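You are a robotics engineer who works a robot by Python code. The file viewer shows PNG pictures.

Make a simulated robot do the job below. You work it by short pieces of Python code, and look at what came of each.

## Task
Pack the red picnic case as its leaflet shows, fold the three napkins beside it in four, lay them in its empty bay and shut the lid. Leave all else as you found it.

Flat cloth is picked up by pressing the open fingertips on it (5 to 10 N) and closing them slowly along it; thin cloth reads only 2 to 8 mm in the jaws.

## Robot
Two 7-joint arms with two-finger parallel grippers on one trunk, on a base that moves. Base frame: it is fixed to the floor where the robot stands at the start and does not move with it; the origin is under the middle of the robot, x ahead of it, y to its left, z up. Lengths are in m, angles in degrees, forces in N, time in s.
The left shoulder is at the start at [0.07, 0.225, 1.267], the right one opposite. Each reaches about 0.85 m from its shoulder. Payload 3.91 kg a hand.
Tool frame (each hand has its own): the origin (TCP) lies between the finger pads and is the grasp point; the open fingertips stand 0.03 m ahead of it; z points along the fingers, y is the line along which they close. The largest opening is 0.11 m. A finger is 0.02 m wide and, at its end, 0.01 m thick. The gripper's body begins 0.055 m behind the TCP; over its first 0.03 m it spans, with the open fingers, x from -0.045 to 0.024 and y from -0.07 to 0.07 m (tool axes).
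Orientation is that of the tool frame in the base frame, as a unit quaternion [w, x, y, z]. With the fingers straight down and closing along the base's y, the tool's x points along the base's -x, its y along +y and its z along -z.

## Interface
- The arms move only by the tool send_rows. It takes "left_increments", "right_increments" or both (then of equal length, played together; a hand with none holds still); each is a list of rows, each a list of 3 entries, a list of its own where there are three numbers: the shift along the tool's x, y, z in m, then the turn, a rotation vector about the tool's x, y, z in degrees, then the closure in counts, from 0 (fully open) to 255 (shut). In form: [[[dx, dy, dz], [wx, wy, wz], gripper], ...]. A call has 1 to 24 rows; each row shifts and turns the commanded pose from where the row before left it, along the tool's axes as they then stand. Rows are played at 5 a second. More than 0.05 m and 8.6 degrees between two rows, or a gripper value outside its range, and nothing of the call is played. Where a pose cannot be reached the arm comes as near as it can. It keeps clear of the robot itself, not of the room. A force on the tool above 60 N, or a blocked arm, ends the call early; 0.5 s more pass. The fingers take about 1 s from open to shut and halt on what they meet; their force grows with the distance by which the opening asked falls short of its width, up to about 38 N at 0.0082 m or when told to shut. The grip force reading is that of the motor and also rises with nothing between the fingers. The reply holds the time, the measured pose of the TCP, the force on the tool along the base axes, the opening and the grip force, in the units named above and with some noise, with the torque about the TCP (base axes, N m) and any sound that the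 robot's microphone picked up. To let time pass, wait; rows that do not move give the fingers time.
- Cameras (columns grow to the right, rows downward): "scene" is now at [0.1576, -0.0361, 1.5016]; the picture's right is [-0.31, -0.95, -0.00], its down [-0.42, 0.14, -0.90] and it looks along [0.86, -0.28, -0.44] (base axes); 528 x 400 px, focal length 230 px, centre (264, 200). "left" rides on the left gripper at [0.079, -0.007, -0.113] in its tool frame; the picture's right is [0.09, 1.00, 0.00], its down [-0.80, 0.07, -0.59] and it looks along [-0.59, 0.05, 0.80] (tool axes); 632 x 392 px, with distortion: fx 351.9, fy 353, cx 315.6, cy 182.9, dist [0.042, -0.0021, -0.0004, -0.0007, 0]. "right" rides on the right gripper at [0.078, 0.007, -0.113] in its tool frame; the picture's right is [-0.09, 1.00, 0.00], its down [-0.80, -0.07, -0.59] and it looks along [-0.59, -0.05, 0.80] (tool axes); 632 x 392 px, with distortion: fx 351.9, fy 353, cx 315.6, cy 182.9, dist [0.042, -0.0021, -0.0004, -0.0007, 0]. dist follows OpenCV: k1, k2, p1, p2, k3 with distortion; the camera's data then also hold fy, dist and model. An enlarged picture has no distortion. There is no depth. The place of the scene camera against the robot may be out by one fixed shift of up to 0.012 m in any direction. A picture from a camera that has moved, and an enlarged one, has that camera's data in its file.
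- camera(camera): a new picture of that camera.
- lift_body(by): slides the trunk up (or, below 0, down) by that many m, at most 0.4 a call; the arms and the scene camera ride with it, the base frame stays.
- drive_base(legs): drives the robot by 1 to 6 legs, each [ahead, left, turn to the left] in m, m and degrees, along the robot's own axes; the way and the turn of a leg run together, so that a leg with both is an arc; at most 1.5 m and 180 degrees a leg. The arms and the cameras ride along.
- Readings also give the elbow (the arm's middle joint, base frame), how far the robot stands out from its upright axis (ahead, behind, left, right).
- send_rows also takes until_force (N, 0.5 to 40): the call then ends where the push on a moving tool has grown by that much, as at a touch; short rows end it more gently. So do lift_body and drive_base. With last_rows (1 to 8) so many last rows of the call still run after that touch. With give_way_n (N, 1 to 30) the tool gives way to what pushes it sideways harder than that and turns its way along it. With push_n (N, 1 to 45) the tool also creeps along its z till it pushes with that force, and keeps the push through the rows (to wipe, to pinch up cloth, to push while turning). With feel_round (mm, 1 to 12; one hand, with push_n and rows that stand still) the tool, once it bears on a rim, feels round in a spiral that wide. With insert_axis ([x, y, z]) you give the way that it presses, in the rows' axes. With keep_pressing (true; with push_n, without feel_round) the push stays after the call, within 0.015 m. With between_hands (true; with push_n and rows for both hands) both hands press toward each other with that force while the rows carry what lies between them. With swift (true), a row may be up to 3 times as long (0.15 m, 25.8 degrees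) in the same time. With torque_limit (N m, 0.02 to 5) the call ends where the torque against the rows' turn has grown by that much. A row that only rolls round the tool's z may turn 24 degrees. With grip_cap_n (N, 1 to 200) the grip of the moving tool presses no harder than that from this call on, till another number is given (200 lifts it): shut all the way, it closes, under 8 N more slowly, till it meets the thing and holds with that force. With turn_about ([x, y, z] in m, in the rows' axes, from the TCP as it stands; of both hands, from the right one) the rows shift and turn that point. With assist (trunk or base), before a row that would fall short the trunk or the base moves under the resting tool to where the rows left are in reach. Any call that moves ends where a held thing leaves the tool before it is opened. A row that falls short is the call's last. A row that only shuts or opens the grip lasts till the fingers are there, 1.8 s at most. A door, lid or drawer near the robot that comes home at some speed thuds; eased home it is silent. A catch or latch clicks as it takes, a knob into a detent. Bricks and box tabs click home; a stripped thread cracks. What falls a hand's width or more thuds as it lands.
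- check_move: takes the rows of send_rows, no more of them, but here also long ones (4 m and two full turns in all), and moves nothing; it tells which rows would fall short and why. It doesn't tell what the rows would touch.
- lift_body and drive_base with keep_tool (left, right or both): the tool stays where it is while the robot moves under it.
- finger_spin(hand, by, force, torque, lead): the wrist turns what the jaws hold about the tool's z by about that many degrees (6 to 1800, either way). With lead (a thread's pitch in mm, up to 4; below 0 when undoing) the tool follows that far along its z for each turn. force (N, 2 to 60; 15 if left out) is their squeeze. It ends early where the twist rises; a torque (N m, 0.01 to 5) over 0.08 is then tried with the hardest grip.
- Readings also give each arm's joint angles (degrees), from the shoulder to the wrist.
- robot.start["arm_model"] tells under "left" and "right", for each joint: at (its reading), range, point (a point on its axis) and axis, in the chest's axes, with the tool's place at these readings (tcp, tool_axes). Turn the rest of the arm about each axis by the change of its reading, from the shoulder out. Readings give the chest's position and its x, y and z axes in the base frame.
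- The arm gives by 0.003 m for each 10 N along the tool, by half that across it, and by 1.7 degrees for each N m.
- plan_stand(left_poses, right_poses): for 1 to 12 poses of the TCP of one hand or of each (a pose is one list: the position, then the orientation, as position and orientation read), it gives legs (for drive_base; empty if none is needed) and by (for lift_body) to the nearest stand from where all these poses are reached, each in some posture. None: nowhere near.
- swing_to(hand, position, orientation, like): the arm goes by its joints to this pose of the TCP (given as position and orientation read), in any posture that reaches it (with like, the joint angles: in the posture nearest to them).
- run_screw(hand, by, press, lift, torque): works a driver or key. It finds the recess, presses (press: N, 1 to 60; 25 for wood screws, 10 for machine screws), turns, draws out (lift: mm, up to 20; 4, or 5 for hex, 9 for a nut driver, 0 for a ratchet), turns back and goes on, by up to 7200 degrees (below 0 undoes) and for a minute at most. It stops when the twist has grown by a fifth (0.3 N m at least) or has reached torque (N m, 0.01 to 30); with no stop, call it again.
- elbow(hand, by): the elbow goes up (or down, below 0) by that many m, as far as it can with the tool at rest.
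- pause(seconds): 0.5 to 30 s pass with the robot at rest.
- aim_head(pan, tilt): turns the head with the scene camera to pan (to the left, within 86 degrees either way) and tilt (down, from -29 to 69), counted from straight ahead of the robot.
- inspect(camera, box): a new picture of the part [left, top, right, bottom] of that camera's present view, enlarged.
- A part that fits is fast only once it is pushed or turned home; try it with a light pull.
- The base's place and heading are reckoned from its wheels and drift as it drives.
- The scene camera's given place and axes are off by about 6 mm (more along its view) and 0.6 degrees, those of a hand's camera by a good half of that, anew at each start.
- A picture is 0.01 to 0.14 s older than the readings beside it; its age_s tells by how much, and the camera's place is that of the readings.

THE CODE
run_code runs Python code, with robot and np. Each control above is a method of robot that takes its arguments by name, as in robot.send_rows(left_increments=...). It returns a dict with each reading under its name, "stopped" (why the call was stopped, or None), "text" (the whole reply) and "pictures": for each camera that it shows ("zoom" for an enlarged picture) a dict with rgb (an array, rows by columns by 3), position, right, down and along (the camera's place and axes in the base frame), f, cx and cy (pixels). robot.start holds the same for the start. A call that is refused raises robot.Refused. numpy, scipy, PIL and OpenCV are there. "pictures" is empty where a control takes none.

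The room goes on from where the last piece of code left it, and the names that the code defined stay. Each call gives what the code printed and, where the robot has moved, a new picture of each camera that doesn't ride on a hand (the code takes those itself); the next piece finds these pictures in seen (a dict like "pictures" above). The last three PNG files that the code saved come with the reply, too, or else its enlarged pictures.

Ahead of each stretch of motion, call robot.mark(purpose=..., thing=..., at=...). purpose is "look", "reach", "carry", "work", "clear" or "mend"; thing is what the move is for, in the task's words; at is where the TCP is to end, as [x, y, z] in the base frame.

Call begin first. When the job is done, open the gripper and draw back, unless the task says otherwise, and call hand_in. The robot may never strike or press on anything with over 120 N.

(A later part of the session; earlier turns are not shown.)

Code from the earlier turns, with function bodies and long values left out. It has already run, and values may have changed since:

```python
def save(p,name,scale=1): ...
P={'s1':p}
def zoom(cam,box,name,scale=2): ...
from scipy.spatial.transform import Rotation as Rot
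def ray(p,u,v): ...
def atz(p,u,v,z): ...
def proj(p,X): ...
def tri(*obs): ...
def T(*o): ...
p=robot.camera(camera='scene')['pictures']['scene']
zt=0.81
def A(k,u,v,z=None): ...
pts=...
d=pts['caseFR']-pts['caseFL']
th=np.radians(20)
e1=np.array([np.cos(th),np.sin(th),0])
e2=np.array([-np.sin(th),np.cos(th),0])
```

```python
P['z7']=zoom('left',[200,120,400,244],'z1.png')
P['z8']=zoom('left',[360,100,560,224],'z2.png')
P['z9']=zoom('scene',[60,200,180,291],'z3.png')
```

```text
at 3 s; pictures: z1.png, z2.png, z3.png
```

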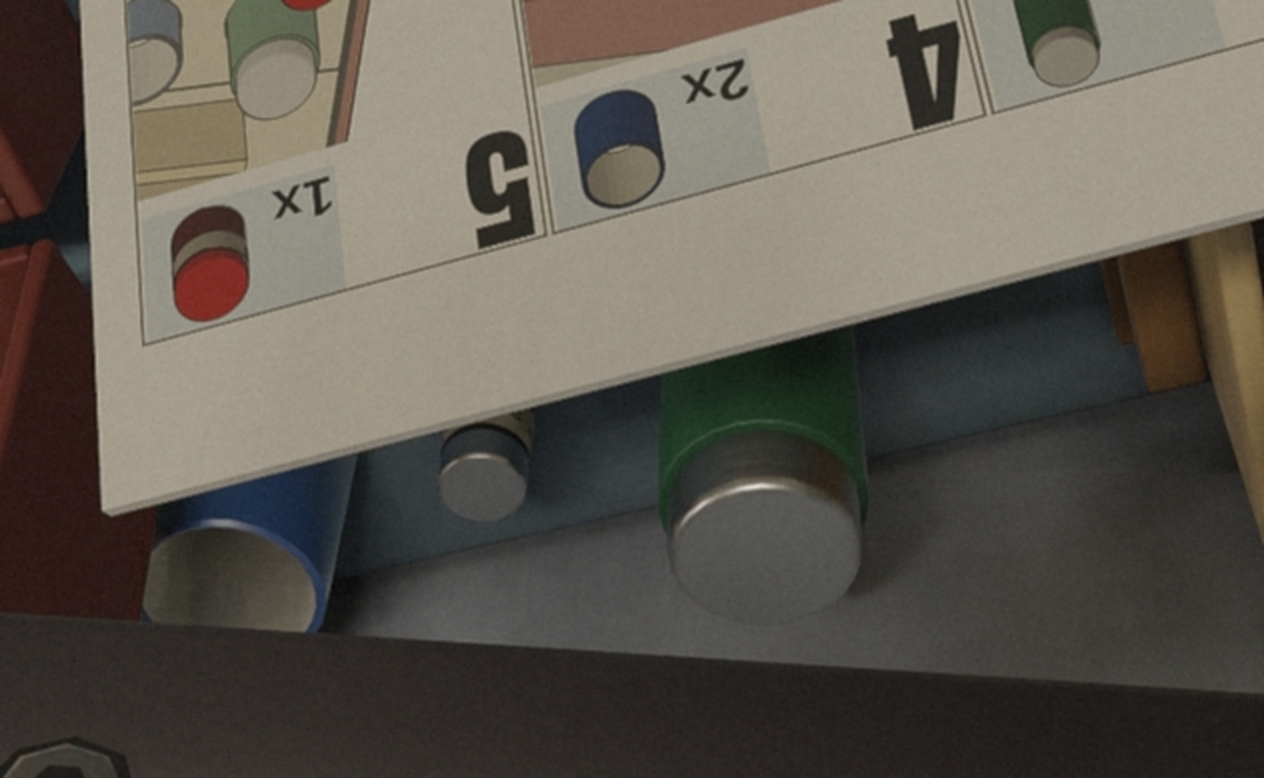

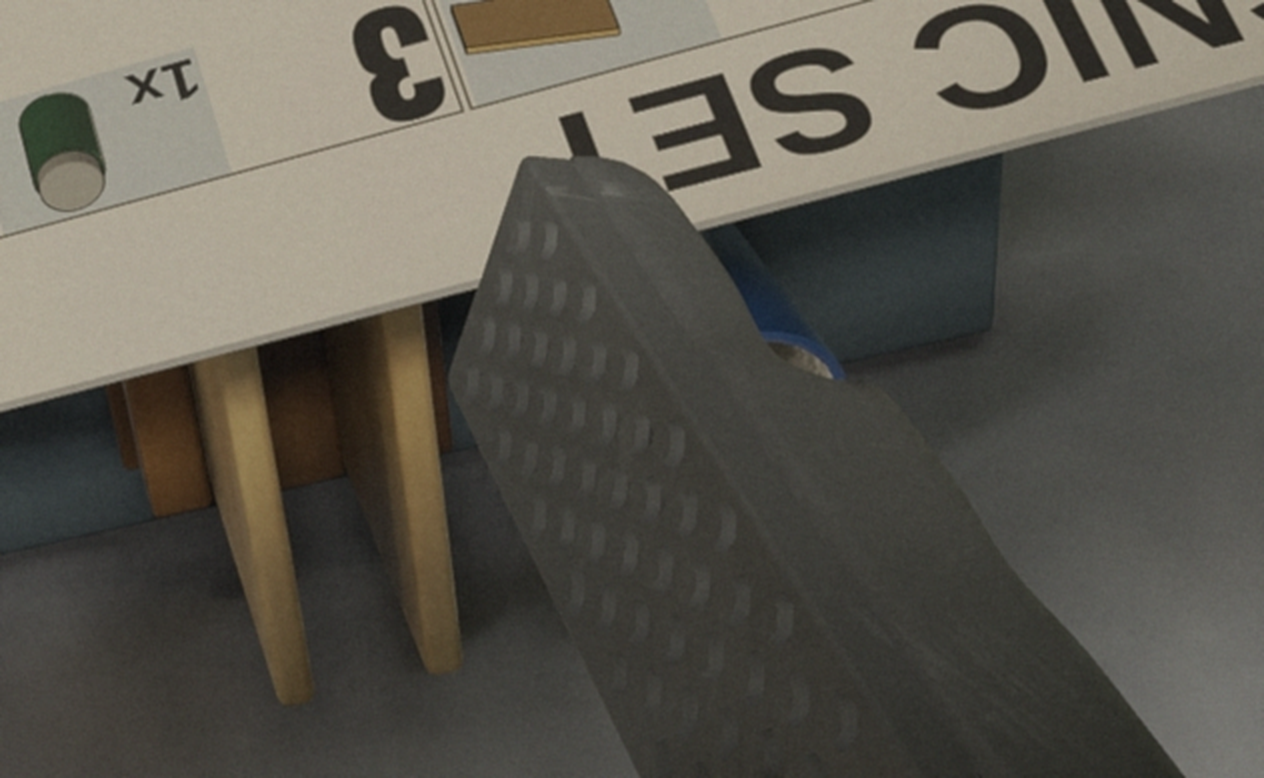

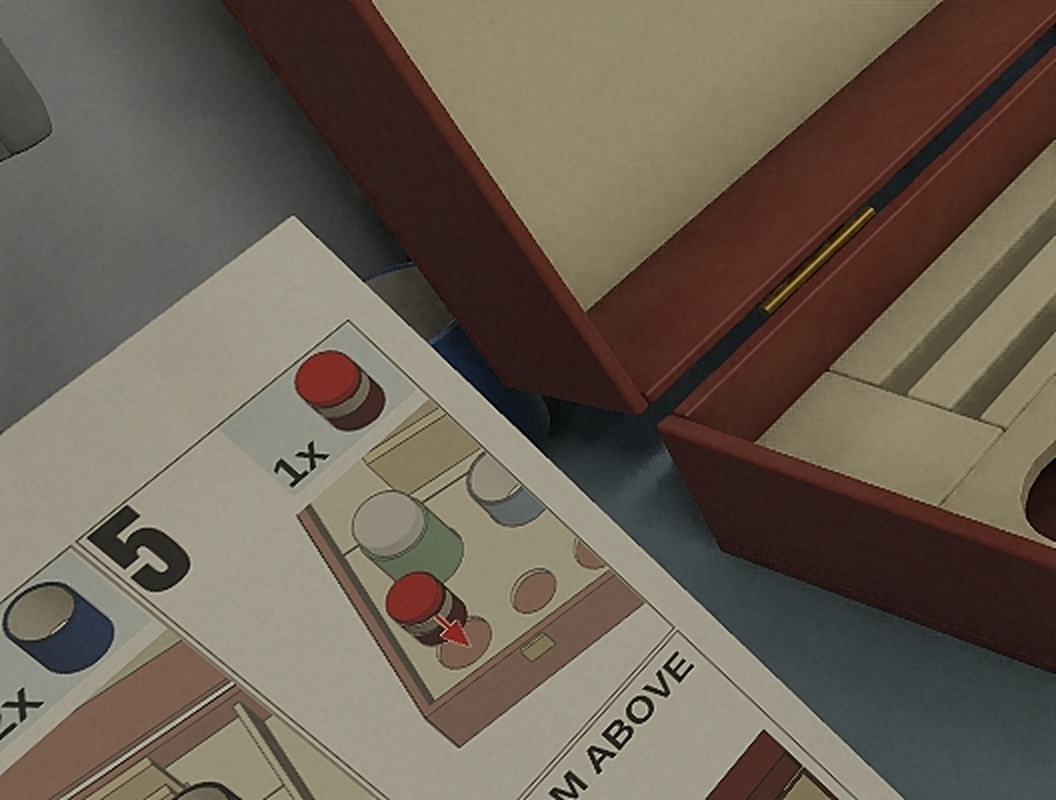

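```python
th=np.radians(21.8); e1=np.array([np.cos(th),np.sin(th),0]); e2=np.array([-np.sin(th),np.cos(th),0]); ez=np.array([0,0,1.])
def ab(v): return np.array([v@e1,v@e2,v[2]])
def W(a,b,z): return a*e1+b*e2+z*ez
for k,v in pts.items(): print(k,ab(v))
print('back edge',ab(A('z7',340,578)),ab(A('z7',1140,395)),ab(A('z8',990,328)))
for z in (0.88,0.9,0.92,0.94):
    print(z,'cupR',ab(A('z7',235,592,z)),'shaker',ab(A('z7',484,485,z)),'flask',ab(A('z7',765,553,z)),'boards',ab(A('z8',294,703,z)),ab(A('z8',443,672,z)),'cupL',ab(A('z8',780,390,z)))
print(ab(tri((P['z8'],294/2,703/2),(P['s1'],486/2,277/2))[0]),ab(tri((P['z8'],443/2,672/2),(P['s1'],467/2,279/2))[0]))
X,e=T(('z7',103,514),('z9',293,215)); print('leaf TR',ab(X),e)
print('leaf TL',ab(np.array([0.5509,0.2991,1.0713])))
X,e=tri((P['s0'],222,194),(P['s2'],119/2,327/2),(P['s1'],687/2,125/2)); print('lid TL',ab(X),e)
print('base front', [ab(A('s1',520,692,z)) for z in (0.1,0.2,0.3,0.4)])
for k,X in dict(A1=[0.6418,-0.2792,0.8612],B3=[0.5998,-0.4294,0.8641],div=[0.8291,-0.4229,0.9048],sl=[0.7373,-0.4024,0.8777]).items(): print(k,ab(np.array(X)))
```

```text
tab FL [0.3005 0.1017 0.81  ]
tab F2 [ 0.3062 -0.8568  0.81  ]
tab BL? [0.5707 0.0996 0.81  ]
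tab BR [ 0.84   -1.5057  0.81  ]
tab FR [ 0.2906 -1.5051  0.81  ]
tabF3 [ 0.3031 -0.8807  0.81  ]
tabB2 [ 0.8437 -1.2206  0.81  ]
orange BR [ 0.6059 -1.2777  0.81  ]
orange FL [ 0.3155 -0.9573  0.81  ]
pinkL [ 0.7517 -1.3001  0.81  ]
pinkF [ 0.6138 -1.3265  0.81  ]
white [ 0.6915 -1.148   0.81  ]
caseFL [ 0.3489 -0.4378  0.81  ]
caseFR [ 0.3471 -0.9422  0.81  ]
caseBL [ 0.6353 -0.4383  0.81  ]
leafBL [0.4561 0.0675 0.82  ]
leafBR [ 0.4618 -0.3555  0.82  ]
red [0.3868 0.0152 0.87  ]
white jar [ 0.3837 -0.1441  0.87  ]
honey [ 0.3839 -0.3677  0.87  ]
back edge [ 0.8436 -0.4554  0.81  ] [ 0.8466 -0.1747  0.81  ] [0.8497 0.0871 0.81  ]
0.88 cupR [ 0.7856 -0.4553  0.88  ] shaker [ 0.7684 -0.3672  0.88  ] flask [ 0.8181 -0.2951  0.88  ] boards [ 0.8744 -0.1446  0.88  ] [ 0.8751 -0.0996  0.88  ] cupL [0.7993 0.0004 0.88  ]
0.9 cupR [ 0.7704 -0.4445  0.9   ] shaker [ 0.7539 -0.3599  0.9   ] flask [ 0.8016 -0.2905  0.9   ] boards [ 0.8557 -0.1459  0.9   ] [ 0.8564 -0.1027  0.9   ] cupL [ 0.7836 -0.0066  0.9   ]
0.92 cupR [ 0.7552 -0.4337  0.92  ] shaker [ 0.7393 -0.3525  0.92  ] flask [ 0.7851 -0.286   0.92  ] boards [ 0.837  -0.1472  0.92  ] [ 0.8377 -0.1058  0.92  ] cupL [ 0.7678 -0.0136  0.92  ]
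0.94 cupR [ 0.7399 -0.423   0.94  ] shaker [ 0.7248 -0.3452  0.94  ] flask [ 0.7686 -0.2815  0.94  ] boards [ 0.8184 -0.1486  0.94  ] [ 0.819  -0.1088  0.94  ] cupL [ 0.7521 -0.0206  0.94  ]
[ 0.8576 -0.1417  0.9035] [ 0.8441 -0.1024  0.9171]
leaf TR [ 0.5934 -0.3464  1.1012] [0.0033, 0.0033]
leaf TL [0.6226 0.0731 1.0713]
lid TL [ 0.7674 -0.432   1.1812] [0.0024, 0.0009, 0.0015]
base front [array([ 0.2662, -0.0521,  0.1   ]), array([ 0.2564, -0.0515,  0.2   ]), array([ 0.2466, -0.0508,  0.3   ]), array([ 0.2368, -0.0502,  0.4   ])]
A1 [ 0.4922 -0.4976  0.8612]
B3 [ 0.3974 -0.6214  0.8641]
div [ 0.6128 -0.7006  0.9048]
sl [ 0.5351 -0.6474  0.8777]
at 3 s; pictures: none, as the robot has not moved
```

```python
def Rdown(psi,tilt=0,roll=0):
    # psi: yaw in table frame (deg); tilt>0: fingers point forward (away from camera side)
    R0=np.array([[-1,0,0],[0,1,0],[0,0,-1.]])
    return Rot.from_euler('z',psi+21.8,degrees=True).as_matrix()@R0@Rot.from_euler('y',-tilt,degrees=True).as_matrix()@Rot.from_euler('x',roll,degrees=True).as_matrix()
def quat(R):
    q=Rot.from_matrix(R).as_quat(); return [float(q[3]),float(q[0]),float(q[1]),float(q[2])]
def mat(q): return Rot.from_quat([q[1],q[2],q[3],q[0]]).as_matrix()
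def pose(p,R): return [float(x) for x in p]+quat(R)
print(Rdown(-21.8,20)[:,2])
ps=[pose(W(0.77,-0.125,0.89),Rdown(0)),pose(W(0.77,-0.01,0.88),Rdown(0)),pose(W(0.77,-0.43,0.88),Rdown(0)),pose(W(0.77,-0.125,1.22),Rdown(0)),
    pose(W(0.585,-0.57,0.9),Rdown(-90)),pose(W(0.40,-0.68,0.89),Rdown(-45)),pose(W(0.49,-0.66,0.89),Rdown(-45))]
r=robot.plan_stand(left_poses=ps); print(r['text'])
for a in (0.7,0.8,0.9,1.0,1.1):
    r=robot.plan_stand(left_poses=[pose(W(a,-0.25,0.9),Rdown(0))]); print(a,r['text'])
```

```text
[ 0.342   0.     -0.9397]
legs: [[0.3, -0.3, 0.0]]
by: -0.1
0.7 legs: [[0.225, -0.15, 0.0]]
by: 0.0
0.8 legs: [[0.3, -0.15, 0.0]]
by: 0.0
0.9 legs: [[0.375, -0.15, 0.0]]
by: 0.0
1.0 legs: [[0.375, -0.225, 0.0], [0.0, 0.0, -15.0]]
by: -0.1
1.1 legs: None
by: None
at 3 s; pictures: scene
```

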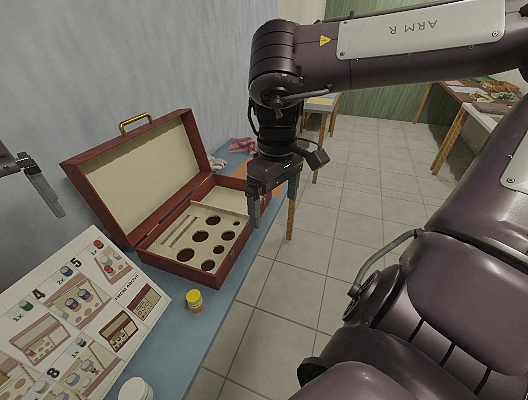

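```python
from scipy.optimize import least_squares
AM=robot.start['arm_model']
def fk(hand,q):
    m=AM[hand]; Rr=np.eye(3); t=np.zeros(3); ptsj=[]
    for i in range(7):
        p=np.array(m['point'][i]); ax=np.array(m['axis'][i]); ax=ax/np.linalg.norm(ax)
        ptsj.append(Rr@p+t)
        Ri=Rot.from_rotvec(ax*np.radians(q[i]-m['at'][i])).as_matrix()
        t=Rr@(p-Ri@p)+t; Rr=Rr@Ri
    return Rr@np.array(m['tcp'])+t, Rr@np.array(m['tool_axes']).T, np.array(ptsj)
def chest(x,y,hd,z): return np.array([x,y,z]),Rot.from_euler('z',hd,degrees=True).as_matrix()
def iks(hand,p,R,ch,n=30,seed=0,q0=None):
    c,Rc=ch; pl=Rc.T@(p-c); Rl=Rc.T@R; rg=np.array(AM[hand]['range']); rng=np.random.default_rng(seed); out=[]
    for k in range(n):
        qi=rng.uniform(rg[:,0],rg[:,1]) if (q0 is None or k>0) else np.clip(q0,rg[:,0]+.1,rg[:,1]-.1)
        def f(q):
            a,b,_=fk(hand,q); return np.r_[(a-pl)*100,Rot.from_matrix(b.T@Rl).as_rotvec()*20]
        s=least_squares(f,qi,bounds=(rg[:,0],rg[:,1]),max_nfev=60)
        if s.cost<1e-3:
            J=fk(hand,s.x)[2]@Rc.T+c
            out.append((s.x,J,np.min(np.minimum(s.x-rg[:,0],rg[:,1]-s.x))))
    return out
print([ab(atz(P['s1'],u/2,v/2,0.8)) for u,v in [(200,726),(300,724),(400,728),(500,735),(600,745),(700,760),(130,697),(520,692)]])
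bp=W(0.10,-0.42,0); ch=chest(bp[0],bp[1],0,1.2665)
import time
t0=time.time()
for name,p,R in [('board',W(0.77,-0.125,0.89),Rdown(0)),('slot-90',W(0.585,-0.57,0.9),Rdown(-90)),('slot+90',W(0.585,-0.57,0.9),Rdown(90))]:
    print(name)
    for q,J,m in sorted(iks('left',p,R,ch,n=14),key=lambda s:s[0][2]): print(np.round(q),ab(J[3]),ab(J[4]),round(m))
print(time.time()-t0)
```

```text
[array([0.254, 0.323, 0.8  ]), array([0.2282, 0.2095, 0.8   ]), array([0.1964, 0.0961, 0.8   ]), array([ 0.1622, -0.0156,  0.8   ]), array([ 0.1259, -0.1247,  0.8   ]), array([ 0.0864, -0.2293,  0.8   ]), array([0.3049, 0.4105, 0.8   ]), array([ 0.1977, -0.0477,  0.8   ])]
board
[ 63.  55. -63.  46. -83. -14.  98.] [ 0.4911 -0.0771  1.1909] [ 0.7727 -0.1068  1.1527] 1
[ 62.  55. -59.  46. -84. -16.  98.] [ 0.4901 -0.0774  1.1869] [ 0.7724 -0.1041  1.152 ] 0
[  33.   18.   40.   63.  -45. -103.   24.] [ 0.4383 -0.1996  1.0381] [ 0.7032 -0.0955  1.0633] 12
[  74.    9.   86.   46.   84.  -16. -121.] [ 0.5323 -0.2791  1.188 ] [ 0.7805 -0.1423  1.1522] 0
[  91.   11.  120.   56.   64.   17. -140.] [ 0.544  -0.2703  1.2628] [ 0.7529 -0.1104  1.1516] 20
slot-90
[ 111.   -3. -146.   84.  -34.   26.  112.] [ 0.4996 -0.3645  1.3598] [ 0.5545 -0.5583  1.1572] 1
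[ 80.  14. -95.  73. -81.  -7.  81.] [ 0.5355 -0.2933  1.2136] [ 0.5943 -0.5685  1.1644] 3
[ 79.  14. -93.  72. -82.  -9.  80.] [ 0.5345 -0.2926  1.2078] [ 0.5964 -0.5681  1.1641] 2
[  32.    0.  -45.   79.   62. -115.  -87.] [ 0.3985 -0.3098  1.0191] [ 0.5172 -0.5667  1.0583] 0
slot+90
[ 81.  14. -97.  73. -79.  -6. -98.] [ 0.5363 -0.2941  1.2195] [ 0.5922 -0.5688  1.1647] 5
[  78.   14.  -92.   72.  -82.  -10. -100.] [ 0.534  -0.2921  1.2049] [ 0.5973 -0.5677  1.164 ] 2
3.8632235527038574
at 3 s; pictures: none, as the robot has not moved
```

```python
def _rod(ax,a):
    K=np.array([[0,-ax[2],ax[1]],[ax[2],0,-ax[0]],[-ax[1],ax[0],0]]); return np.eye(3)+np.sin(a)*K+(1-np.cos(a))*K@K
MD={h:dict(pt=np.array(AM[h]['point']),ax=np.array([np.array(a)/np.linalg.norm(a) for a in AM[h]['axis']]),at=np.array(AM[h]['at']),tcp=np.array(AM[h]['tcp']),R=np.array(AM[h]['tool_axes']).T,rg=np.array(AM[h]['range'])) for h in AM}
def fkj(hand,q):
    m=MD[hand]; Rr=np.eye(3); t=np.zeros(3); pj=[];aj=[]
    for i in range(7):
        p=m['pt'][i]; pj.append(Rr@p+t); aj.append(Rr@m['ax'][i])
        Ri=_rod(m['ax'][i],np.radians(q[i]-m['at'][i])); t=Rr@(p-Ri@p)+t; Rr=Rr@Ri
    e=Rr@m['tcp']+t; pj=np.array(pj); aj=np.array(aj)
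    return e,Rr@m['R'],pj,np.vstack([np.cross(aj,e-pj).T,0.3*aj.T])
def ik1(hand,pl,Rl,q,it=40,center=0.0):
    rg=MD[hand]['rg']; q=np.array(q,float)
    for k in range(it):
        e,Rt,pj,J=fkj(hand,q); M=Rl@Rt.T
        err=np.r_[pl-e,0.3*Rot.from_matrix(M).as_rotvec()]
        if np.linalg.norm(err)<3e-4 and (center==0 or k>it-3): return q,pj
        Jm=J.copy()
        for _ in range(2):
            dq=Jm.T@np.linalg.solve(Jm@Jm.T+1e-4*np.eye(6),err)
            bad=((q<=rg[:,0]+1e-6)&(dq<0))|((q>=rg[:,1]-1e-6)&(dq>0))
            if not bad.any(): break
            Jm[:,bad]=0
        if center and k<it-8:
            x=(q-rg.mean(1))/(rg[:,1]-rg[:,0])*2; g=-x**5*center
            dq=dq+g-J.T@np.linalg.solve(J@J.T+1e-6*np.eye(6),J@g)
        dq=np.degrees(dq); s=np.abs(dq).max()
        if s>25: dq*=25/s
        q=np.clip(q+dq,rg[:,0],rg[:,1])
    return None,None
def iks(hand,p,R,ch,n=40,seed=0,center=0.3):
    c,Rc=ch; pl=Rc.T@(p-c); Rl=Rc.T@R; rg=MD[hand]['rg']; rng=np.random.default_rng(seed); out=[]
    for k in range(n):
        q,pj=ik1(hand,pl,Rl,rng.uniform(rg[:,0],rg[:,1]),it=70,center=center)
        if q is not None and not any(np.abs(q-o[0]).max()<12 for o in out): out.append((q,pj@Rc.T+c,np.min(np.minimum(q-rg[:,0],rg[:,1]-q))))
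    return sorted(out,key=lambda s:s[0][2])
def show(hand,name,p,R,ch,**k):
    print(name)
    for q,J,m in iks(hand,p,R,ch,**k): print('  ',np.round(q),'E',np.round(ab(J[3]),2),'W',np.round(ab(J[4]),2),round(m))
t0=time.time()
for zc in (1.2665,1.40):
  ch=chest(bp[0],bp[1],0,zc); print('=====',zc)
  for name,p,R in [('board',W(0.77,-0.125,0.89),Rdown(0)),('boardup',W(0.7,-0.2,1.22),Rdown(0)),('cupL',W(0.77,-0.01,0.88),Rdown(0)),('slot-90',W(0.585,-0.57,0.9),Rdown(-90)),('slot+90',W(0.585,-0.57,0.9),Rdown(90))]:
    show('left',name,p,R,ch,n=30)
print(time.time()-t0)
```

```text
===== 1.2665
board
   [ 80.  57. -99.  52. -74.   6. 108.] E [ 0.5  -0.07  1.23] W [ 0.77 -0.13  1.15] 10
   [  28.   19.   22.   68.   23. -102.  -29.] E [ 0.42 -0.19  1.03] W [ 0.71 -0.16  1.06] 13
   [  29.   17.   32.   69.  -10. -102.   -4.] E [ 0.42 -0.2   1.03] W [ 0.7  -0.13  1.06] 13
   [  31.   17.   37.   66.  -33. -102.   14.] E [ 0.43 -0.2   1.03] W [ 0.7  -0.11  1.06] 13
   [  83.    9.  105.   51.   75.    4. -130.] E [ 0.54 -0.28  1.23] W [ 0.77 -0.12  1.15] 9
boardup
   [-21. 144.  13.  85. -75.  51. 131.] E [ 0.41 -0.11  1.49] W [ 0.66 -0.24  1.46] 3
   [ 140.   -7.  120.   86.   74.   51. -141.] E [ 0.42 -0.33  1.49] W [ 0.65 -0.16  1.46] 10
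cupL
   [  77.   56. -103.   29.  -72.   16.   89.] E [ 0.5  -0.08  1.22] W [ 0.77 -0.03  1.14] 12
   [ 38.  28.  27.  46.  49. -93. -65.] E [ 0.46 -0.16  1.07] W [ 0.74 -0.08  1.07] 22
   [ 34.  33.  42.  46. -48. -93.  19.] E [ 0.45 -0.13  1.07] W [0.7  0.01 1.07] 22
   [  75.   34.   99.   19.   78.   -3. -122.] E [ 0.53 -0.15  1.2 ] W [ 0.77 -0.01  1.14] 6
slot-90
   [  90.   12. -112.   77.  -69.    5.   88.] E [ 0.54 -0.3   1.26] W [ 0.58 -0.57  1.16] 15
   [  23.   -4.  -31.   85.   25. -109.  -62.] E [ 0.36 -0.31  1.  ] W [ 0.52 -0.54  1.07] 6
   [  20.   -8.  -23.   86.    3. -108.  -47.] E [ 0.34 -0.32  1.  ] W [ 0.53 -0.52  1.07] 7
slot+90
   [  92.   11. -113.   77.  -68.    7.  -92.] E [ 0.54 -0.31  1.27] W [ 0.58 -0.57  1.16] 16
   [  25.   -3.  -35.   84.   36. -110.  110.] E [ 0.37 -0.31  1.  ] W [ 0.52 -0.55  1.06] 5
   [  22.   -5.  -29.   86.   21. -109.  120.] E [ 0.35 -0.31  1.  ] W [ 0.52 -0.53  1.07] 6
===== 1.4
board
   [  63.   38. -102.   21.  -59.   17.  102.] E [ 0.51 -0.16  1.29] W [ 0.77 -0.15  1.15] 19
   [ 32.  29.  19.  36. -42. -72.  31.] E [ 0.44 -0.15  1.19] W [ 0.71 -0.09  1.1 ] 34
   [ 29.  23.  26.  42. -27. -77.  14.] E [ 0.43 -0.17  1.17] W [ 0.7  -0.11  1.1 ] 38
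   [ 42.  14.  37.  33.  47. -69. -60.] E [ 0.47 -0.23  1.2 ] W [ 0.73 -0.19  1.11] 31
   [  65.   26.  124.   15.   62.   14. -119.] E [ 0.52 -0.19  1.28] W [ 0.76 -0.11  1.15] 13
boardup
   [ 134.   60. -136.   89.  -84.   20.  134.] E [ 0.46 -0.04  1.5 ] W [ 0.68 -0.22  1.48] 0
   [-33. 131.  19.  93. -66.  32. 141.] E [ 0.44 -0.07  1.56] W [ 0.67 -0.23  1.47] 16
   [ 122.  -12.  116.   93.   70.   30. -147.] E [ 0.47 -0.37  1.55] W [ 0.67 -0.18  1.47] 11
cupL
   [  55.   38. -147.    6.  -16.   56.  140.] E [ 0.49 -0.14  1.25] W [ 0.72 -0.05  1.11] 0
   [ 41.  33.  32.  17.  -0. -68. -23.] E [ 0.47 -0.14  1.23] W [ 0.71 -0.04  1.1 ] 15
slot-90
   [ 65.   7. -95.  53. -68. -15.  66.] E [ 0.5  -0.32  1.27] W [ 0.6  -0.56  1.16] 16
   [ 19. -12. -24.  65.  35. -86. -77.] E [ 0.33 -0.34  1.13] W [ 0.51 -0.55  1.09] 11
   [ 18. -10. -24.  67.  23. -87. -65.] E [ 0.33 -0.33  1.13] W [ 0.52 -0.54  1.09] 13
   [ 18.  -8. -22.  68.   3. -88. -48.] E [ 0.33 -0.32  1.12] W [ 0.53 -0.52  1.09] 15
   [ 27.  -3. -20.  59. -54. -83.   5.] E [ 0.38 -0.31  1.14] W [ 0.59 -0.5   1.1 ] 20
slot+90
   [  68.    7. -102.   55.  -66.  -10. -110.] E [ 0.51 -0.32  1.28] W [ 0.6  -0.57  1.16] 18
   [  52.    7.  -68.   50.  -74.  -38. -128.] E [ 0.48 -0.31  1.22] W [ 0.62 -0.54  1.15] 10
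   [ 19. -12. -24.  64.  36. -86. 103.] E [ 0.33 -0.34  1.13] W [ 0.51 -0.55  1.1 ] 11
   [ 18.  -8. -23.  68.  12. -88. 124.] E [ 0.33 -0.32  1.12] W [ 0.52 -0.53  1.09] 15
5.601128578186035
at 3 s; pictures: none, as the robot has not moved
```

```python
from scipy.spatial.transform import Slerp
def simpath(hand,q,wps,ch,center=0.3,verbose=True):
    c,Rc=ch; e,Rt,_,_=fkj(hand,q); p0=Rc@e+c; R0=Rc@Rt; rg=MD[hand]['rg']
    for nm,p1,R1 in wps:
        n=int(max(np.linalg.norm(p1-p0)/0.03,np.degrees(Rot.from_matrix(R0.T@R1).magnitude())/8,1))+1
        sl=Slerp([0,1],Rot.from_matrix([R0,R1])); mm=99; jump=0
        for s in np.linspace(0,1,n+1)[1:]:
            qn,pj=ik1(hand,Rc.T@(p0+s*(p1-p0)-c),Rc.T@sl(s).as_matrix(),q,it=16,center=center)
            if qn is None: print('  FAIL',nm,round(s,2),np.round(q)); return None
            jump=max(jump,np.abs(qn-q).max()); q=qn; mm=min(mm,np.min(np.minimum(q-rg[:,0],rg[:,1]-q)))
        J=pj@Rc.T+c
        if verbose: print('  ',nm,np.round(q),'E',np.round(ab(J[3]),2),'W',np.round(ab(J[4]),2),'m',round(mm),'jump',round(jump))
        p0,R0=p1,R1
    return q
q0=np.array([146.2,-9.5,-133.0,65.3,-73.4,70.8,152.3])
wps=[('bup',W(0.77,-0.125,1.2),Rdown(0)),('b',W(0.77,-0.125,0.89),Rdown(0)),('bup',W(0.77,-0.125,1.22),Rdown(0)),('mid',W(0.57,-0.45,1.22),Rdown(-45)),('slot',W(0.585,-0.57,0.9),Rdown(-90)),
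('mid',W(0.57,-0.45,1.2),Rdown(-45)),('cup up',W(0.77,-0.01,1.2),Rdown(0)),('cup',W(0.77,-0.01,0.88),Rdown(0)),('cup up',W(0.77,-0.01,1.2),Rdown(0)),('mid',W(0.5,-0.5,1.2),Rdown(-45)),('B4',W(0.4,-0.69,0.88),Rdown(-45)),
('mid',W(0.38,-0.3,1.0),Rdown(0)),('white',W(0.38,-0.144,0.87),Rdown(0)),('red',W(0.38,0.015,0.87),Rdown(0))]
for a0,b0,zc in [(0.10,-0.42,1.2665),(0.10,-0.42,1.33),(0.12,-0.42,1.38)]:
    bp=W(a0,b0,0); print(a0,b0,zc); simpath('left',q0,wps,chest(bp[0],bp[1],0,zc))
```

```text
0.1 -0.42 1.2665
  FAIL bup 0.67 [ 148.   32. -144.   83.  -84.   47.  133.]
0.1 -0.42 1.33
  FAIL bup 0.89 [ 140.   46. -147.   75.  -84.   35.  123.]
0.12 -0.42 1.38
   bup [ 130.   58. -140.   69.  -84.   24.  116.] E [ 0.49 -0.06  1.48] W [ 0.76 -0.15  1.46] m 0 jump 8
   b [ 61.  51. -88.  41. -63.   3. 103.] E [ 0.52 -0.1   1.28] W [ 0.77 -0.13  1.15] m 0 jump 10
   bup [ 134.   55. -145.   69.  -84.   27.  115.] E [ 0.49 -0.06  1.49] W [ 0.76 -0.16  1.48] m 0 jump 11
   mid [ 128.   34. -116.  113.  -75.   27.  142.] E [ 0.52 -0.17  1.53] W [ 0.54 -0.45  1.48] m 0 jump 7
   slot [  71.    9. -105.   64.  -66.   -9.   78.] E [ 0.54 -0.31  1.28] W [ 0.6  -0.57  1.16] m 10 jump 8
   mid [ 125.   35. -116.  113.  -75.   24.  142.] E [ 0.52 -0.17  1.52] W [ 0.54 -0.45  1.46] m 9 jump 8
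  FAIL cup up 0.71 [ 145.   65. -147.   94.  -84.   20.  115.]
at 3 s; pictures: none, as the robot has not moved
```

```python
def Rt(psi,tilt=0,tdir=0):
    # vertical tool with yaw psi, then leaned so that the fingers point toward table direction tdir by tilt
    axis=np.cos(np.radians(tdir))*e2-np.sin(np.radians(tdir))*e1
    return Rot.from_rotvec(-axis*np.radians(tilt)).as_matrix()@Rdown(psi)
print(ab(Rt(0,20)[:,2]))
wps=[('bup',W(0.77,-0.125,1.2),Rt(0,15)),('bm',W(0.77,-0.125,1.05),Rt(0,0)),('b',W(0.77,-0.125,0.89),Rt(0)),('bm',W(0.77,-0.125,1.05),Rt(0,0)),('bup',W(0.77,-0.125,1.22),Rt(0,15)),('mid',W(0.57,-0.45,1.22),Rt(-45,15)),('slot',W(0.585,-0.57,0.9),Rt(-90)),
('mid',W(0.57,-0.45,1.2),Rt(-45,15)),('cup up',W(0.77,-0.01,1.2),Rt(0,15)),('cm',W(0.77,-0.01,1.05),Rt(0)),('cup',W(0.77,-0.01,0.88),Rt(0)),('cm',W(0.77,-0.01,1.05),Rt(0)),('cup up',W(0.77,-0.01,1.2),Rt(0,15)),('mid',W(0.5,-0.5,1.2),Rt(-45,15)),('B4',W(0.4,-0.69,0.88),Rt(-45)),
('mid',W(0.38,-0.3,1.0),Rt(0)),('white',W(0.38,-0.144,0.87),Rt(0)),('red',W(0.38,0.015,0.87),Rt(0))]
for a0,b0,zc in [(0.10,-0.42,1.33),(0.11,-0.42,1.38)]:
    bp=W(a0,b0,0); print(a0,b0,zc); simpath('left',q0,wps,chest(bp[0],bp[1],0,zc))
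```

```text
[ 0.342   0.     -0.9397]
0.1 -0.42 1.33
   bup [ 135.   67. -129.   78.  -84.    8.  119.] E [ 0.44 -0.02  1.41] W [ 0.7  -0.13  1.45] m 0 jump 8
   bm [ 101.   60. -113.   60.  -81.   12.  111.] E [ 0.49 -0.06  1.35] W [ 0.76 -0.14  1.31] m 0 jump 8
   b [ 70.  51. -95.  42. -68.   6. 104.] E [ 0.51 -0.1   1.26] W [ 0.77 -0.13  1.15] m 6 jump 5
   bm [  99.   60. -110.   59.  -82.   10.  111.] E [ 0.49 -0.06  1.35] W [ 0.77 -0.14  1.31] m 2 jump 6
   bup [ 141.   65. -135.   78.  -84.   11.  119.] E [ 0.44 -0.02  1.43] W [ 0.7  -0.14  1.47] m 0 jump 8
   mid [ 137.   33. -116.  117.  -77.   21.  145.] E [ 0.47 -0.16  1.52] W [ 0.48 -0.45  1.46] m 0 jump 7
   slot [  80.   10. -109.   68.  -68.   -2.   81.] E [ 0.53 -0.31  1.27] W [ 0.59 -0.57  1.16] m 9 jump 8
   mid [ 134.   33. -116.  117.  -77.   17.  146.] E [ 0.48 -0.17  1.51] W [ 0.48 -0.45  1.45] m 7 jump 8
  FAIL cup up 0.71 [ 157.   71. -147.  101.  -84.    9.  118.]
0.11 -0.42 1.38
   bup [ 117.   74. -110.   83.  -84.   -1.  119.] E [ 0.45 -0.    1.42] W [ 0.7  -0.12  1.46] m 0 jump 9
   bm [  90.   62. -106.   61.  -77.    7.  112.] E [ 0.5  -0.06  1.38] W [ 0.77 -0.13  1.31] m 1 jump 7
   b [ 62.  47. -89.  35. -64.   5. 101.] E [ 0.51 -0.11  1.28] W [ 0.77 -0.13  1.15] m 10 jump 7
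   bm [  88.   62. -101.   60.  -78.    5.  111.] E [ 0.5  -0.06  1.37] W [ 0.77 -0.13  1.31] m 6 jump 7
   bup [ 128.   72. -121.   82.  -84.    2.  120.] E [ 0.44 -0.01  1.44] W [ 0.7  -0.13  1.48] m 0 jump 10
   mid [ 130.   33. -116.  120.  -76.   13.  149.] E [ 0.5  -0.17  1.54] W [ 0.49 -0.45  1.47] m 0 jump 6
   slot [  71.    8. -104.   61.  -67.   -9.   75.] E [ 0.53 -0.31  1.28] W [ 0.6  -0.57  1.16] m 10 jump 9
   mid [ 126.   34. -116.  120.  -76.    9.  149.] E [ 0.51 -0.17  1.53] W [ 0.49 -0.45  1.45] m 8 jump 9
   cup up [ 126.   80. -118.   69.  -84.    0.   99.] E [0.42 0.02 1.41] W [ 0.7  -0.01  1.46] m 0 jump 8
   cm [  88.   64. -105.   43.  -78.   11.   92.] E [ 0.49 -0.05  1.37] W [ 0.77 -0.02  1.31] m 1 jump 14
   cup [  63.   43. -129.   16.  -44.   42.  111.] E [ 0.51 -0.13  1.27] W [ 0.75 -0.06  1.13] m 10 jump 13
   cm [  86.   64. -102.   43.  -79.   10.   91.] E [ 0.49 -0.05  1.37] W [ 0.77 -0.02  1.31] m 5 jump 12
   cup up [ 126.   80. -118.   69.  -84.    0.   99.] E [0.42 0.02 1.41] W [ 0.7  -0.01  1.46] m 0 jump 17
  FAIL mid 0.21 [ 154.   82. -146.   92.  -84.   -0.  111.]
at 3 s; pictures: none, as the robot has not moved
```

```python
def mk(t): return [('bup',W(0.77,-0.125,1.18),Rt(0,t)),('bm',W(0.77,-0.125,1.05),Rt(0,0)),('b',W(0.77,-0.125,0.89),Rt(0)),('bm',W(0.77,-0.125,1.05),Rt(0,0)),('bup',W(0.77,-0.125,1.2),Rt(0,t)),('mid',W(0.6,-0.42,1.2),Rt(-45,t)),('slot',W(0.585,-0.57,0.9),Rt(-90)),
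('mid',W(0.6,-0.42,1.16),Rt(-45,t)),('cup up',W(0.77,-0.01,1.16),Rt(0,t)),('cm',W(0.77,-0.01,1.05),Rt(0)),('cup',W(0.77,-0.01,0.88),Rt(0)),('cm',W(0.77,-0.01,1.05),Rt(0)),('cup up',W(0.77,-0.01,1.2),Rt(0,t)),('mid',W(0.6,-0.42,1.2),Rt(-45,t)),('B4',W(0.4,-0.69,0.88),Rt(-45)),
('mid',W(0.38,-0.3,1.0),Rt(0)),('white',W(0.38,-0.144,0.87),Rt(0)),('red',W(0.38,0.015,0.87),Rt(0))]
for a0,b0,zc,t in [(0.12,-0.40,1.38,25),(0.12,-0.40,1.42,20),(0.10,-0.38,1.38,28)]:
    bp=W(a0,b0,0); print(a0,b0,zc); simpath('left',q0,mk(t),chest(bp[0],bp[1],0,zc))
```

```text
0.12 -0.4 1.38
   bup [100.  83. -93.  97. -76. -13. 124.] E [0.43 0.04 1.39] W [ 0.67 -0.11  1.42] m 0 jump 10
   bm [  89.   63. -103.   66.  -78.    5.  116.] E [ 0.51 -0.03  1.37] W [ 0.77 -0.13  1.31] m 6 jump 8
   b [ 62.  50. -88.  43. -64.   1. 105.] E [ 0.52 -0.08  1.28] W [ 0.77 -0.13  1.15] m 10 jump 6
   bm [  88.   63. -100.   66.  -78.    4.  115.] E [ 0.51 -0.03  1.37] W [ 0.77 -0.13  1.31] m 6 jump 6
   bup [101.  82. -90.  97. -80. -12. 124.] E [0.43 0.04 1.39] W [ 0.67 -0.11  1.44] m 4 jump 9
   mid [ 127.   34. -117.  124.  -77.   -2.  152.] E [ 0.52 -0.15  1.53] W [ 0.49 -0.42  1.44] m 0 jump 6
   slot [  70.    5. -103.   58.  -67.   -9.   76.] E [ 0.53 -0.31  1.28] W [ 0.6  -0.57  1.16] m 9 jump 10
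   mid [ 119.   34. -117.  123.  -76.   -9.  152.] E [ 0.54 -0.16  1.5 ] W [ 0.5  -0.42  1.4 ] m 8 jump 10
   cup up [ 70.  93. -68.  88. -69.  -7. 106.] E [0.38 0.06 1.39] W [ 0.66 -0.    1.4 ] m 3 jump 7
   cm [ 82.  68. -93.  51. -80.   4.  95.] E [ 0.49 -0.01  1.36] W [ 0.77 -0.02  1.31] m 4 jump 12
   cup [  62.   46. -105.   20.  -57.   24.   95.] E [ 0.52 -0.1   1.27] W [ 0.77 -0.04  1.14] m 8 jump 11
   cm [ 86.  68. -99.  52. -79.   6.  97.] E [ 0.49 -0.01  1.37] W [ 0.77 -0.02  1.31] m 5 jump 10
   cup up [ 89.  92. -77.  87. -78.  -8. 105.] E [0.39 0.06 1.38] W [ 0.66 -0.    1.44] m 6 jump 10
   mid [ 127.   34. -117.  124.  -77.   -2.  152.] E [ 0.52 -0.15  1.53] W [ 0.49 -0.42  1.44] m 0 jump 27
   B4 [ 49. -20. -81.  43. -73. -42. 120.] E [ 0.42 -0.4   1.2 ] W [ 0.45 -0.68  1.13] m 3 jump 12
  FAIL mid 0.5 [ 58.  12. -94.  99. -84. -33. 172.]
0.12 -0.4 1.42
   bup [ 96.  80. -95.  93. -74. -10. 123.] E [0.44 0.03 1.43] W [ 0.69 -0.11  1.43] m 1 jump 11
   bm [ 81.  61. -98.  63. -74.   3. 114.] E [ 0.51 -0.04  1.39] W [ 0.77 -0.13  1.31] m 10 jump 8
   b [ 57.  42. -85.  30. -61.   3.  99.] E [ 0.52 -0.11  1.29] W [ 0.77 -0.13  1.15] m 13 jump 10
   bm [ 78.  61. -93.  62. -76.   1. 113.] E [ 0.51 -0.04  1.39] W [ 0.77 -0.13  1.32] m 8 jump 9
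   bup [ 95.  80. -90.  92. -78. -10. 123.] E [0.44 0.03 1.43] W [ 0.69 -0.11  1.45] m 6 jump 9
   mid [ 119.   36. -116.  120.  -76.   -4.  148.] E [ 0.54 -0.15  1.53] W [ 0.51 -0.42  1.45] m 3 jump 6
   slot [ 63.   2. -98.  49. -65. -14.  67.] E [ 0.51 -0.32  1.28] W [ 0.6  -0.56  1.16] m 10 jump 11
   mid [ 110.   36. -115.  119.  -76.  -11.  148.] E [ 0.55 -0.15  1.5 ] W [ 0.52 -0.42  1.41] m 8 jump 11
   cup up [ 72.  89. -73.  83. -69.  -6. 105.] E [0.4  0.05 1.42] W [ 0.68 -0.    1.41] m 6 jump 7
   cm [ 76.  65. -91.  48. -75.   5.  95.] E [ 0.49 -0.02  1.38] W [ 0.77 -0.02  1.31] m 9 jump 11
   cup [  58.   40. -130.   15.  -36.   42.  119.] E [ 0.52 -0.12  1.28] W [ 0.75 -0.05  1.13] m 13 jump 18
   cm [ 77.  65. -95.  48. -75.   6.  96.] E [ 0.49 -0.02  1.39] W [ 0.77 -0.02  1.31] m 9 jump 16
   cup up [ 85.  88. -80.  82. -76.  -6. 104.] E [0.4  0.05 1.42] W [ 0.68 -0.    1.45] m 8 jump 10
   mid [ 119.   36. -116.  120.  -76.   -4.  148.] E [ 0.54 -0.15  1.53] W [ 0.51 -0.42  1.45] m 0 jump 10
   B4 [ 39. -20. -68.  38. -59. -56.  97.] E [ 0.39 -0.39  1.21] W [ 0.45 -0.65  1.11] m 3 jump 17
   mid [-49.  13. -11. 140.   3. -90.  36.] E [ 0.1  -0.08  1.21] W [ 0.32 -0.26  1.19] m 4 jump 14
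   white [-48.  -3.  29. 114. -45. -63.  41.] E [ 0.07 -0.14  1.2 ] W [ 0.33 -0.1   1.09] m 4 jump 25
   red [-42.   7.  53.  97. -68. -51.  41.] E [ 0.11 -0.1   1.19] W [0.34 0.05 1.11] m 16 jump 7
0.1 -0.38 1.38
   bup [ 99.  80. -93.  96. -73. -15. 125.] E [0.42 0.05 1.39] W [ 0.66 -0.11  1.42] m 1 jump 11
   bm [  90.   57. -104.   59.  -77.    7.  115.] E [ 0.5  -0.04  1.37] W [ 0.77 -0.13  1.31] m 7 jump 10
   b [ 64.  42. -90.  32. -64.   4. 103.] E [ 0.51 -0.1   1.28] W [ 0.77 -0.13  1.15] m 9 jump 8
   bm [  88.   57. -102.   59.  -78.    6.  115.] E [ 0.5  -0.04  1.37] W [ 0.77 -0.13  1.31] m 6 jump 7
   bup [100.  79. -90.  96. -76. -14. 126.] E [0.42 0.05 1.39] W [ 0.66 -0.11  1.44] m 7 jump 11
   mid [ 125.   30. -117.  119.  -76.   -5.  151.] E [ 0.5  -0.15  1.53] W [ 0.48 -0.42  1.44] m 3 jump 6
   slot [  70.   -1. -102.   46.  -68.   -7.   70.] E [ 0.5  -0.32  1.27] W [ 0.59 -0.57  1.16] m 9 jump 13
   mid [ 117.   30. -117.  118.  -76.  -12.  152.] E [ 0.52 -0.16  1.5 ] W [ 0.49 -0.42  1.4 ] m 8 jump 12
   cup up [ 75.  90. -73.  88. -66.  -9. 107.] E [0.37 0.08 1.38] W [0.65 0.   1.39] m 5 jump 7
   cm [ 85.  62. -97.  45. -80.   6.  96.] E [ 0.49 -0.02  1.36] W [ 0.77 -0.02  1.31] m 4 jump 15
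   cup [  65.   40. -124.   17.  -48.   37.  110.] E [ 0.51 -0.1   1.27] W [ 0.75 -0.05  1.13] m 8 jump 16
   cm [  87.   62. -102.   46.  -78.    9.   97.] E [ 0.49 -0.02  1.37] W [ 0.77 -0.02  1.31] m 6 jump 14
   cup up [ 91.  89. -81.  87. -74. -10. 107.] E [0.38 0.08 1.38] W [0.65 0.   1.43] m 7 jump 13
   mid [ 125.   30. -117.  119.  -76.   -5.  151.] E [ 0.5  -0.15  1.53] W [ 0.48 -0.42  1.44] m 1 jump 12
   B4 [ 40. -23. -58.  36. -62. -63.  94.] E [ 0.37 -0.38  1.18] W [ 0.45 -0.65  1.1 ] m 0 jump 29
   mid [ -36.   25.  -23.  142.   26. -101.   30.] E [ 0.15 -0.03  1.14] W [ 0.32 -0.26  1.18] m 2 jump 14
  FAIL white 0.86 [-43. -13.   4. 129.  54. -82. -44.]
at 3 s; pictures: none, as the robot has not moved
```

```python
bp=W(0.115,-0.42,0)
robot.mark(purpose='reach',thing='boards for the picnic case',at=[float(0.5124+bp[0]),float(-0.012+bp[1]),1.39])
r=robot.lift_body(by=0.11)
r=robot.drive_base(legs=[[float(bp[0]),float(bp[1]),0]])
print(r['text'])
r=robot.aim_head(pan=12,tilt=52)
S=r
P['s3']=robot.camera(camera='scene')['pictures']['scene']; save(P['s3'],'s.png',2)
P['l3']=robot.camera(camera='left')['pictures']['left']; save(P['l3'],'l.png',2)
P['r3']=robot.camera(camera='right')['pictures']['right']; save(P['r3'],'r.png',2)
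```

```text
time_s: 8.1
left_position: [0.7746, -0.3533, 1.3893]
left_orientation: [-0.001, -0.003, 1.0, 0.002]
left_ft_force: [0.5, 0.6, 0.5]
left_ft_torque: [0.02, 0.31, 0.05]
left_grip_width: 0.11
left_grip_force: 0.0
left_joint angles: [146.3, -9.4, -133.0, 65.4, -73.3, 70.7, 152.4]
left_elbow: [0.504, -0.18, 1.614]
right_position: [0.6129, -0.7183, 1.2946]
right_orientation: [-0.002, -0.003, 1.0, 0.001]
right_ft_force: [0.9, -1.1, 0.3]
right_ft_torque: [0.06, 0.2, -0.04]
right_grip_width: 0.11
right_grip_force: 0.1
right_joint angles: [10.2, 133.9, 2.4, 123.4, -73.8, 43.1, 126.7]
right_elbow: [0.316, -0.783, 1.586]
trunk travel left (down, up): [-0.872, 0.068]
robot x, y, heading: [0.2591, -0.3415, 0.3]
stands out: [0.56, 0.26, 0.28, 0.52]
chest position: [0.2663, -0.3475, 1.3771]
chest axes: [[1.0, 0.0071, -0.0041], [-0.0071, 1.0, 0.0032], [0.0041, -0.0032, 1.0]]
head pan, tilt: [-48.1, 38.1]
at 10 s; pictures: scene, s.png, l.png, r.png
```

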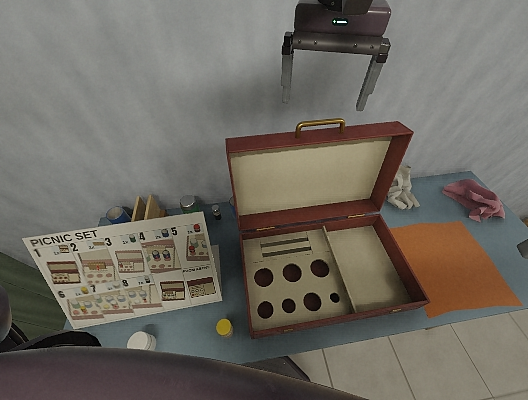

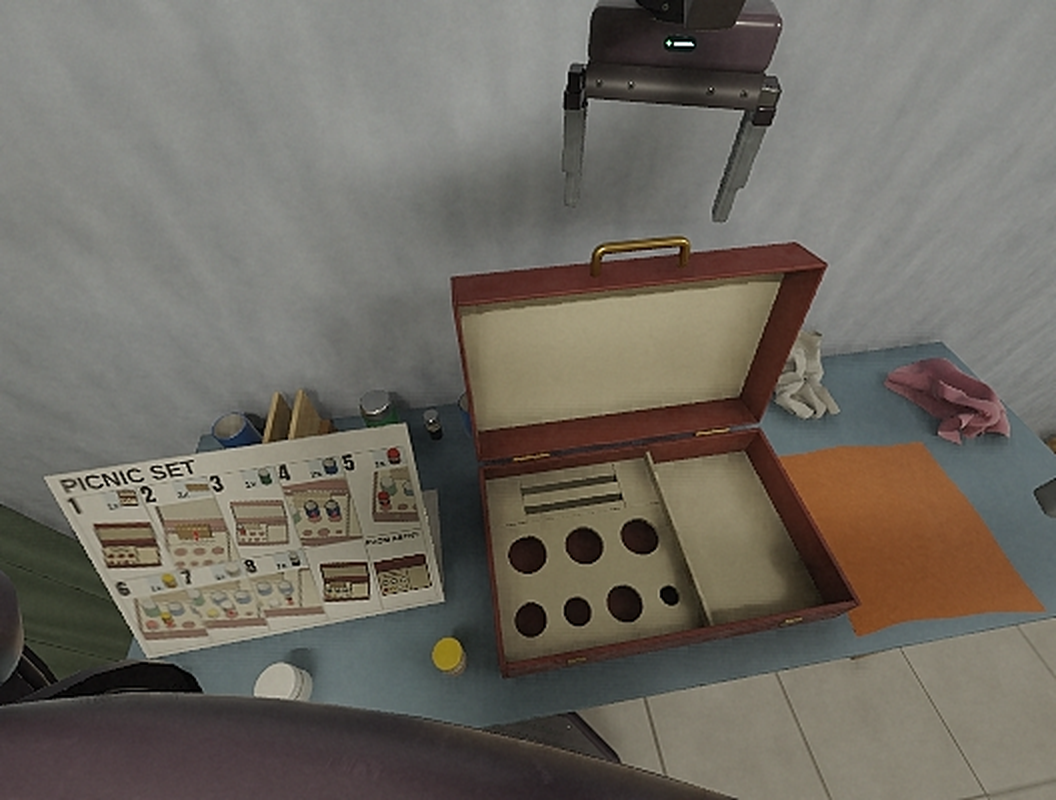

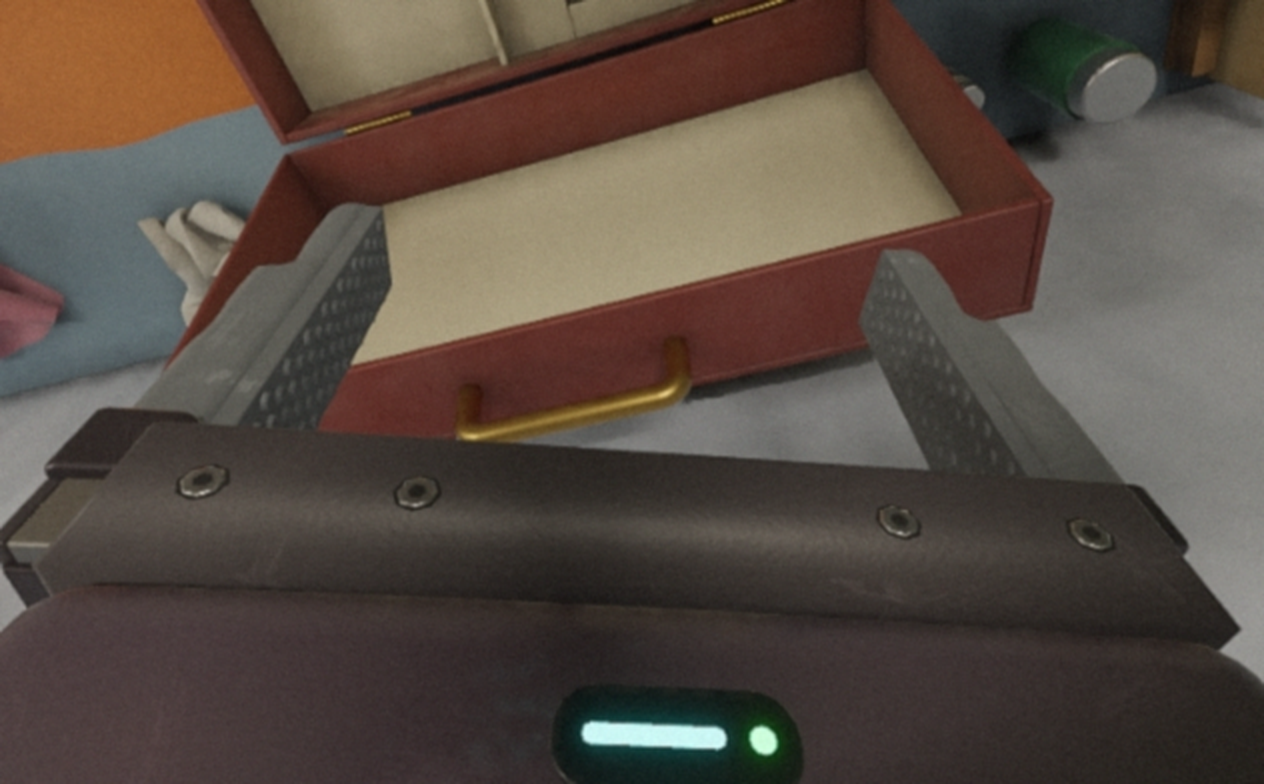

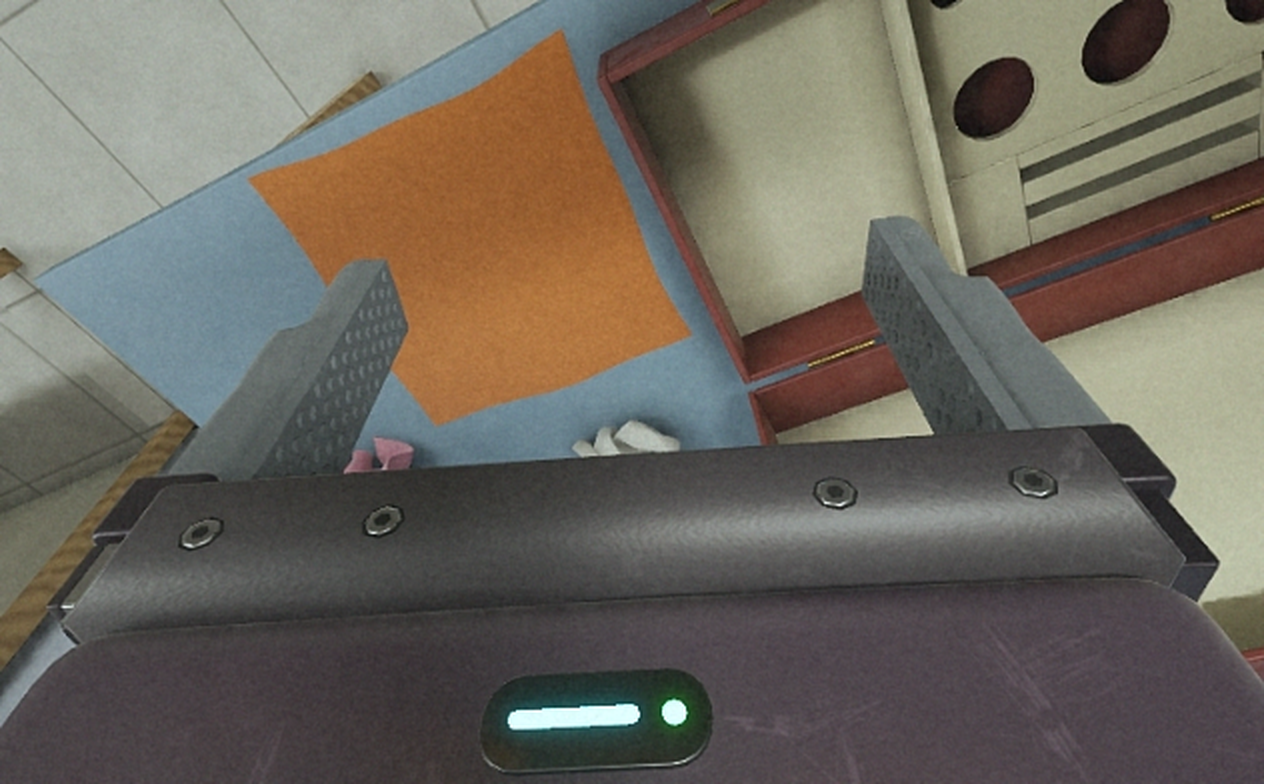

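```python
P['za']=zoom('scene',[235,218,385,332],'z1.png')
P['zb']=zoom('scene',[95,165,255,286],'z2.png')
P['zc']=zoom('right',[430,0,632,150],'z3.png')
print(S['text'])
```

```text
time_s: 9.8
left_position: [0.7734, -0.3512, 1.3899]
left_orientation: [0.0, -0.003, 1.0, 0.001]
left_ft_force: [-0.2, 0.2, 1.3]
left_ft_torque: [-0.11, 0.08, -0.14]
left_grip_width: 0.11
left_grip_force: 0.1
left_joint angles: [146.2, -9.5, -133.0, 65.3, -73.3, 70.8, 152.4]
left_elbow: [0.504, -0.18, 1.614]
right_position: [0.6118, -0.7165, 1.2956]
right_orientation: [-0.001, -0.003, 1.0, 0.0]
right_ft_force: [1.2, -0.7, 0.5]
right_ft_torque: [0.09, 0.29, -0.09]
right_grip_width: 0.11
right_grip_force: 0.1
right_joint angles: [10.2, 133.9, 2.4, 123.3, -73.8, 43.1, 126.7]
right_elbow: [0.316, -0.783, 1.586]
trunk travel left (down, up): [-0.872, 0.068]
robot x, y, heading: [0.259, -0.3414, 0.3]
stands out: [0.56, 0.26, 0.29, 0.52]
chest position: [0.265, -0.3454, 1.3771]
chest axes: [[1.0, 0.0073, -0.0032], [-0.0072, 1.0, 0.0018], [0.0032, -0.0018, 1.0]]
head pan, tilt: [12.0, 52.0]
at 10 s; pictures: z1.png, z2.png, z3.png
```

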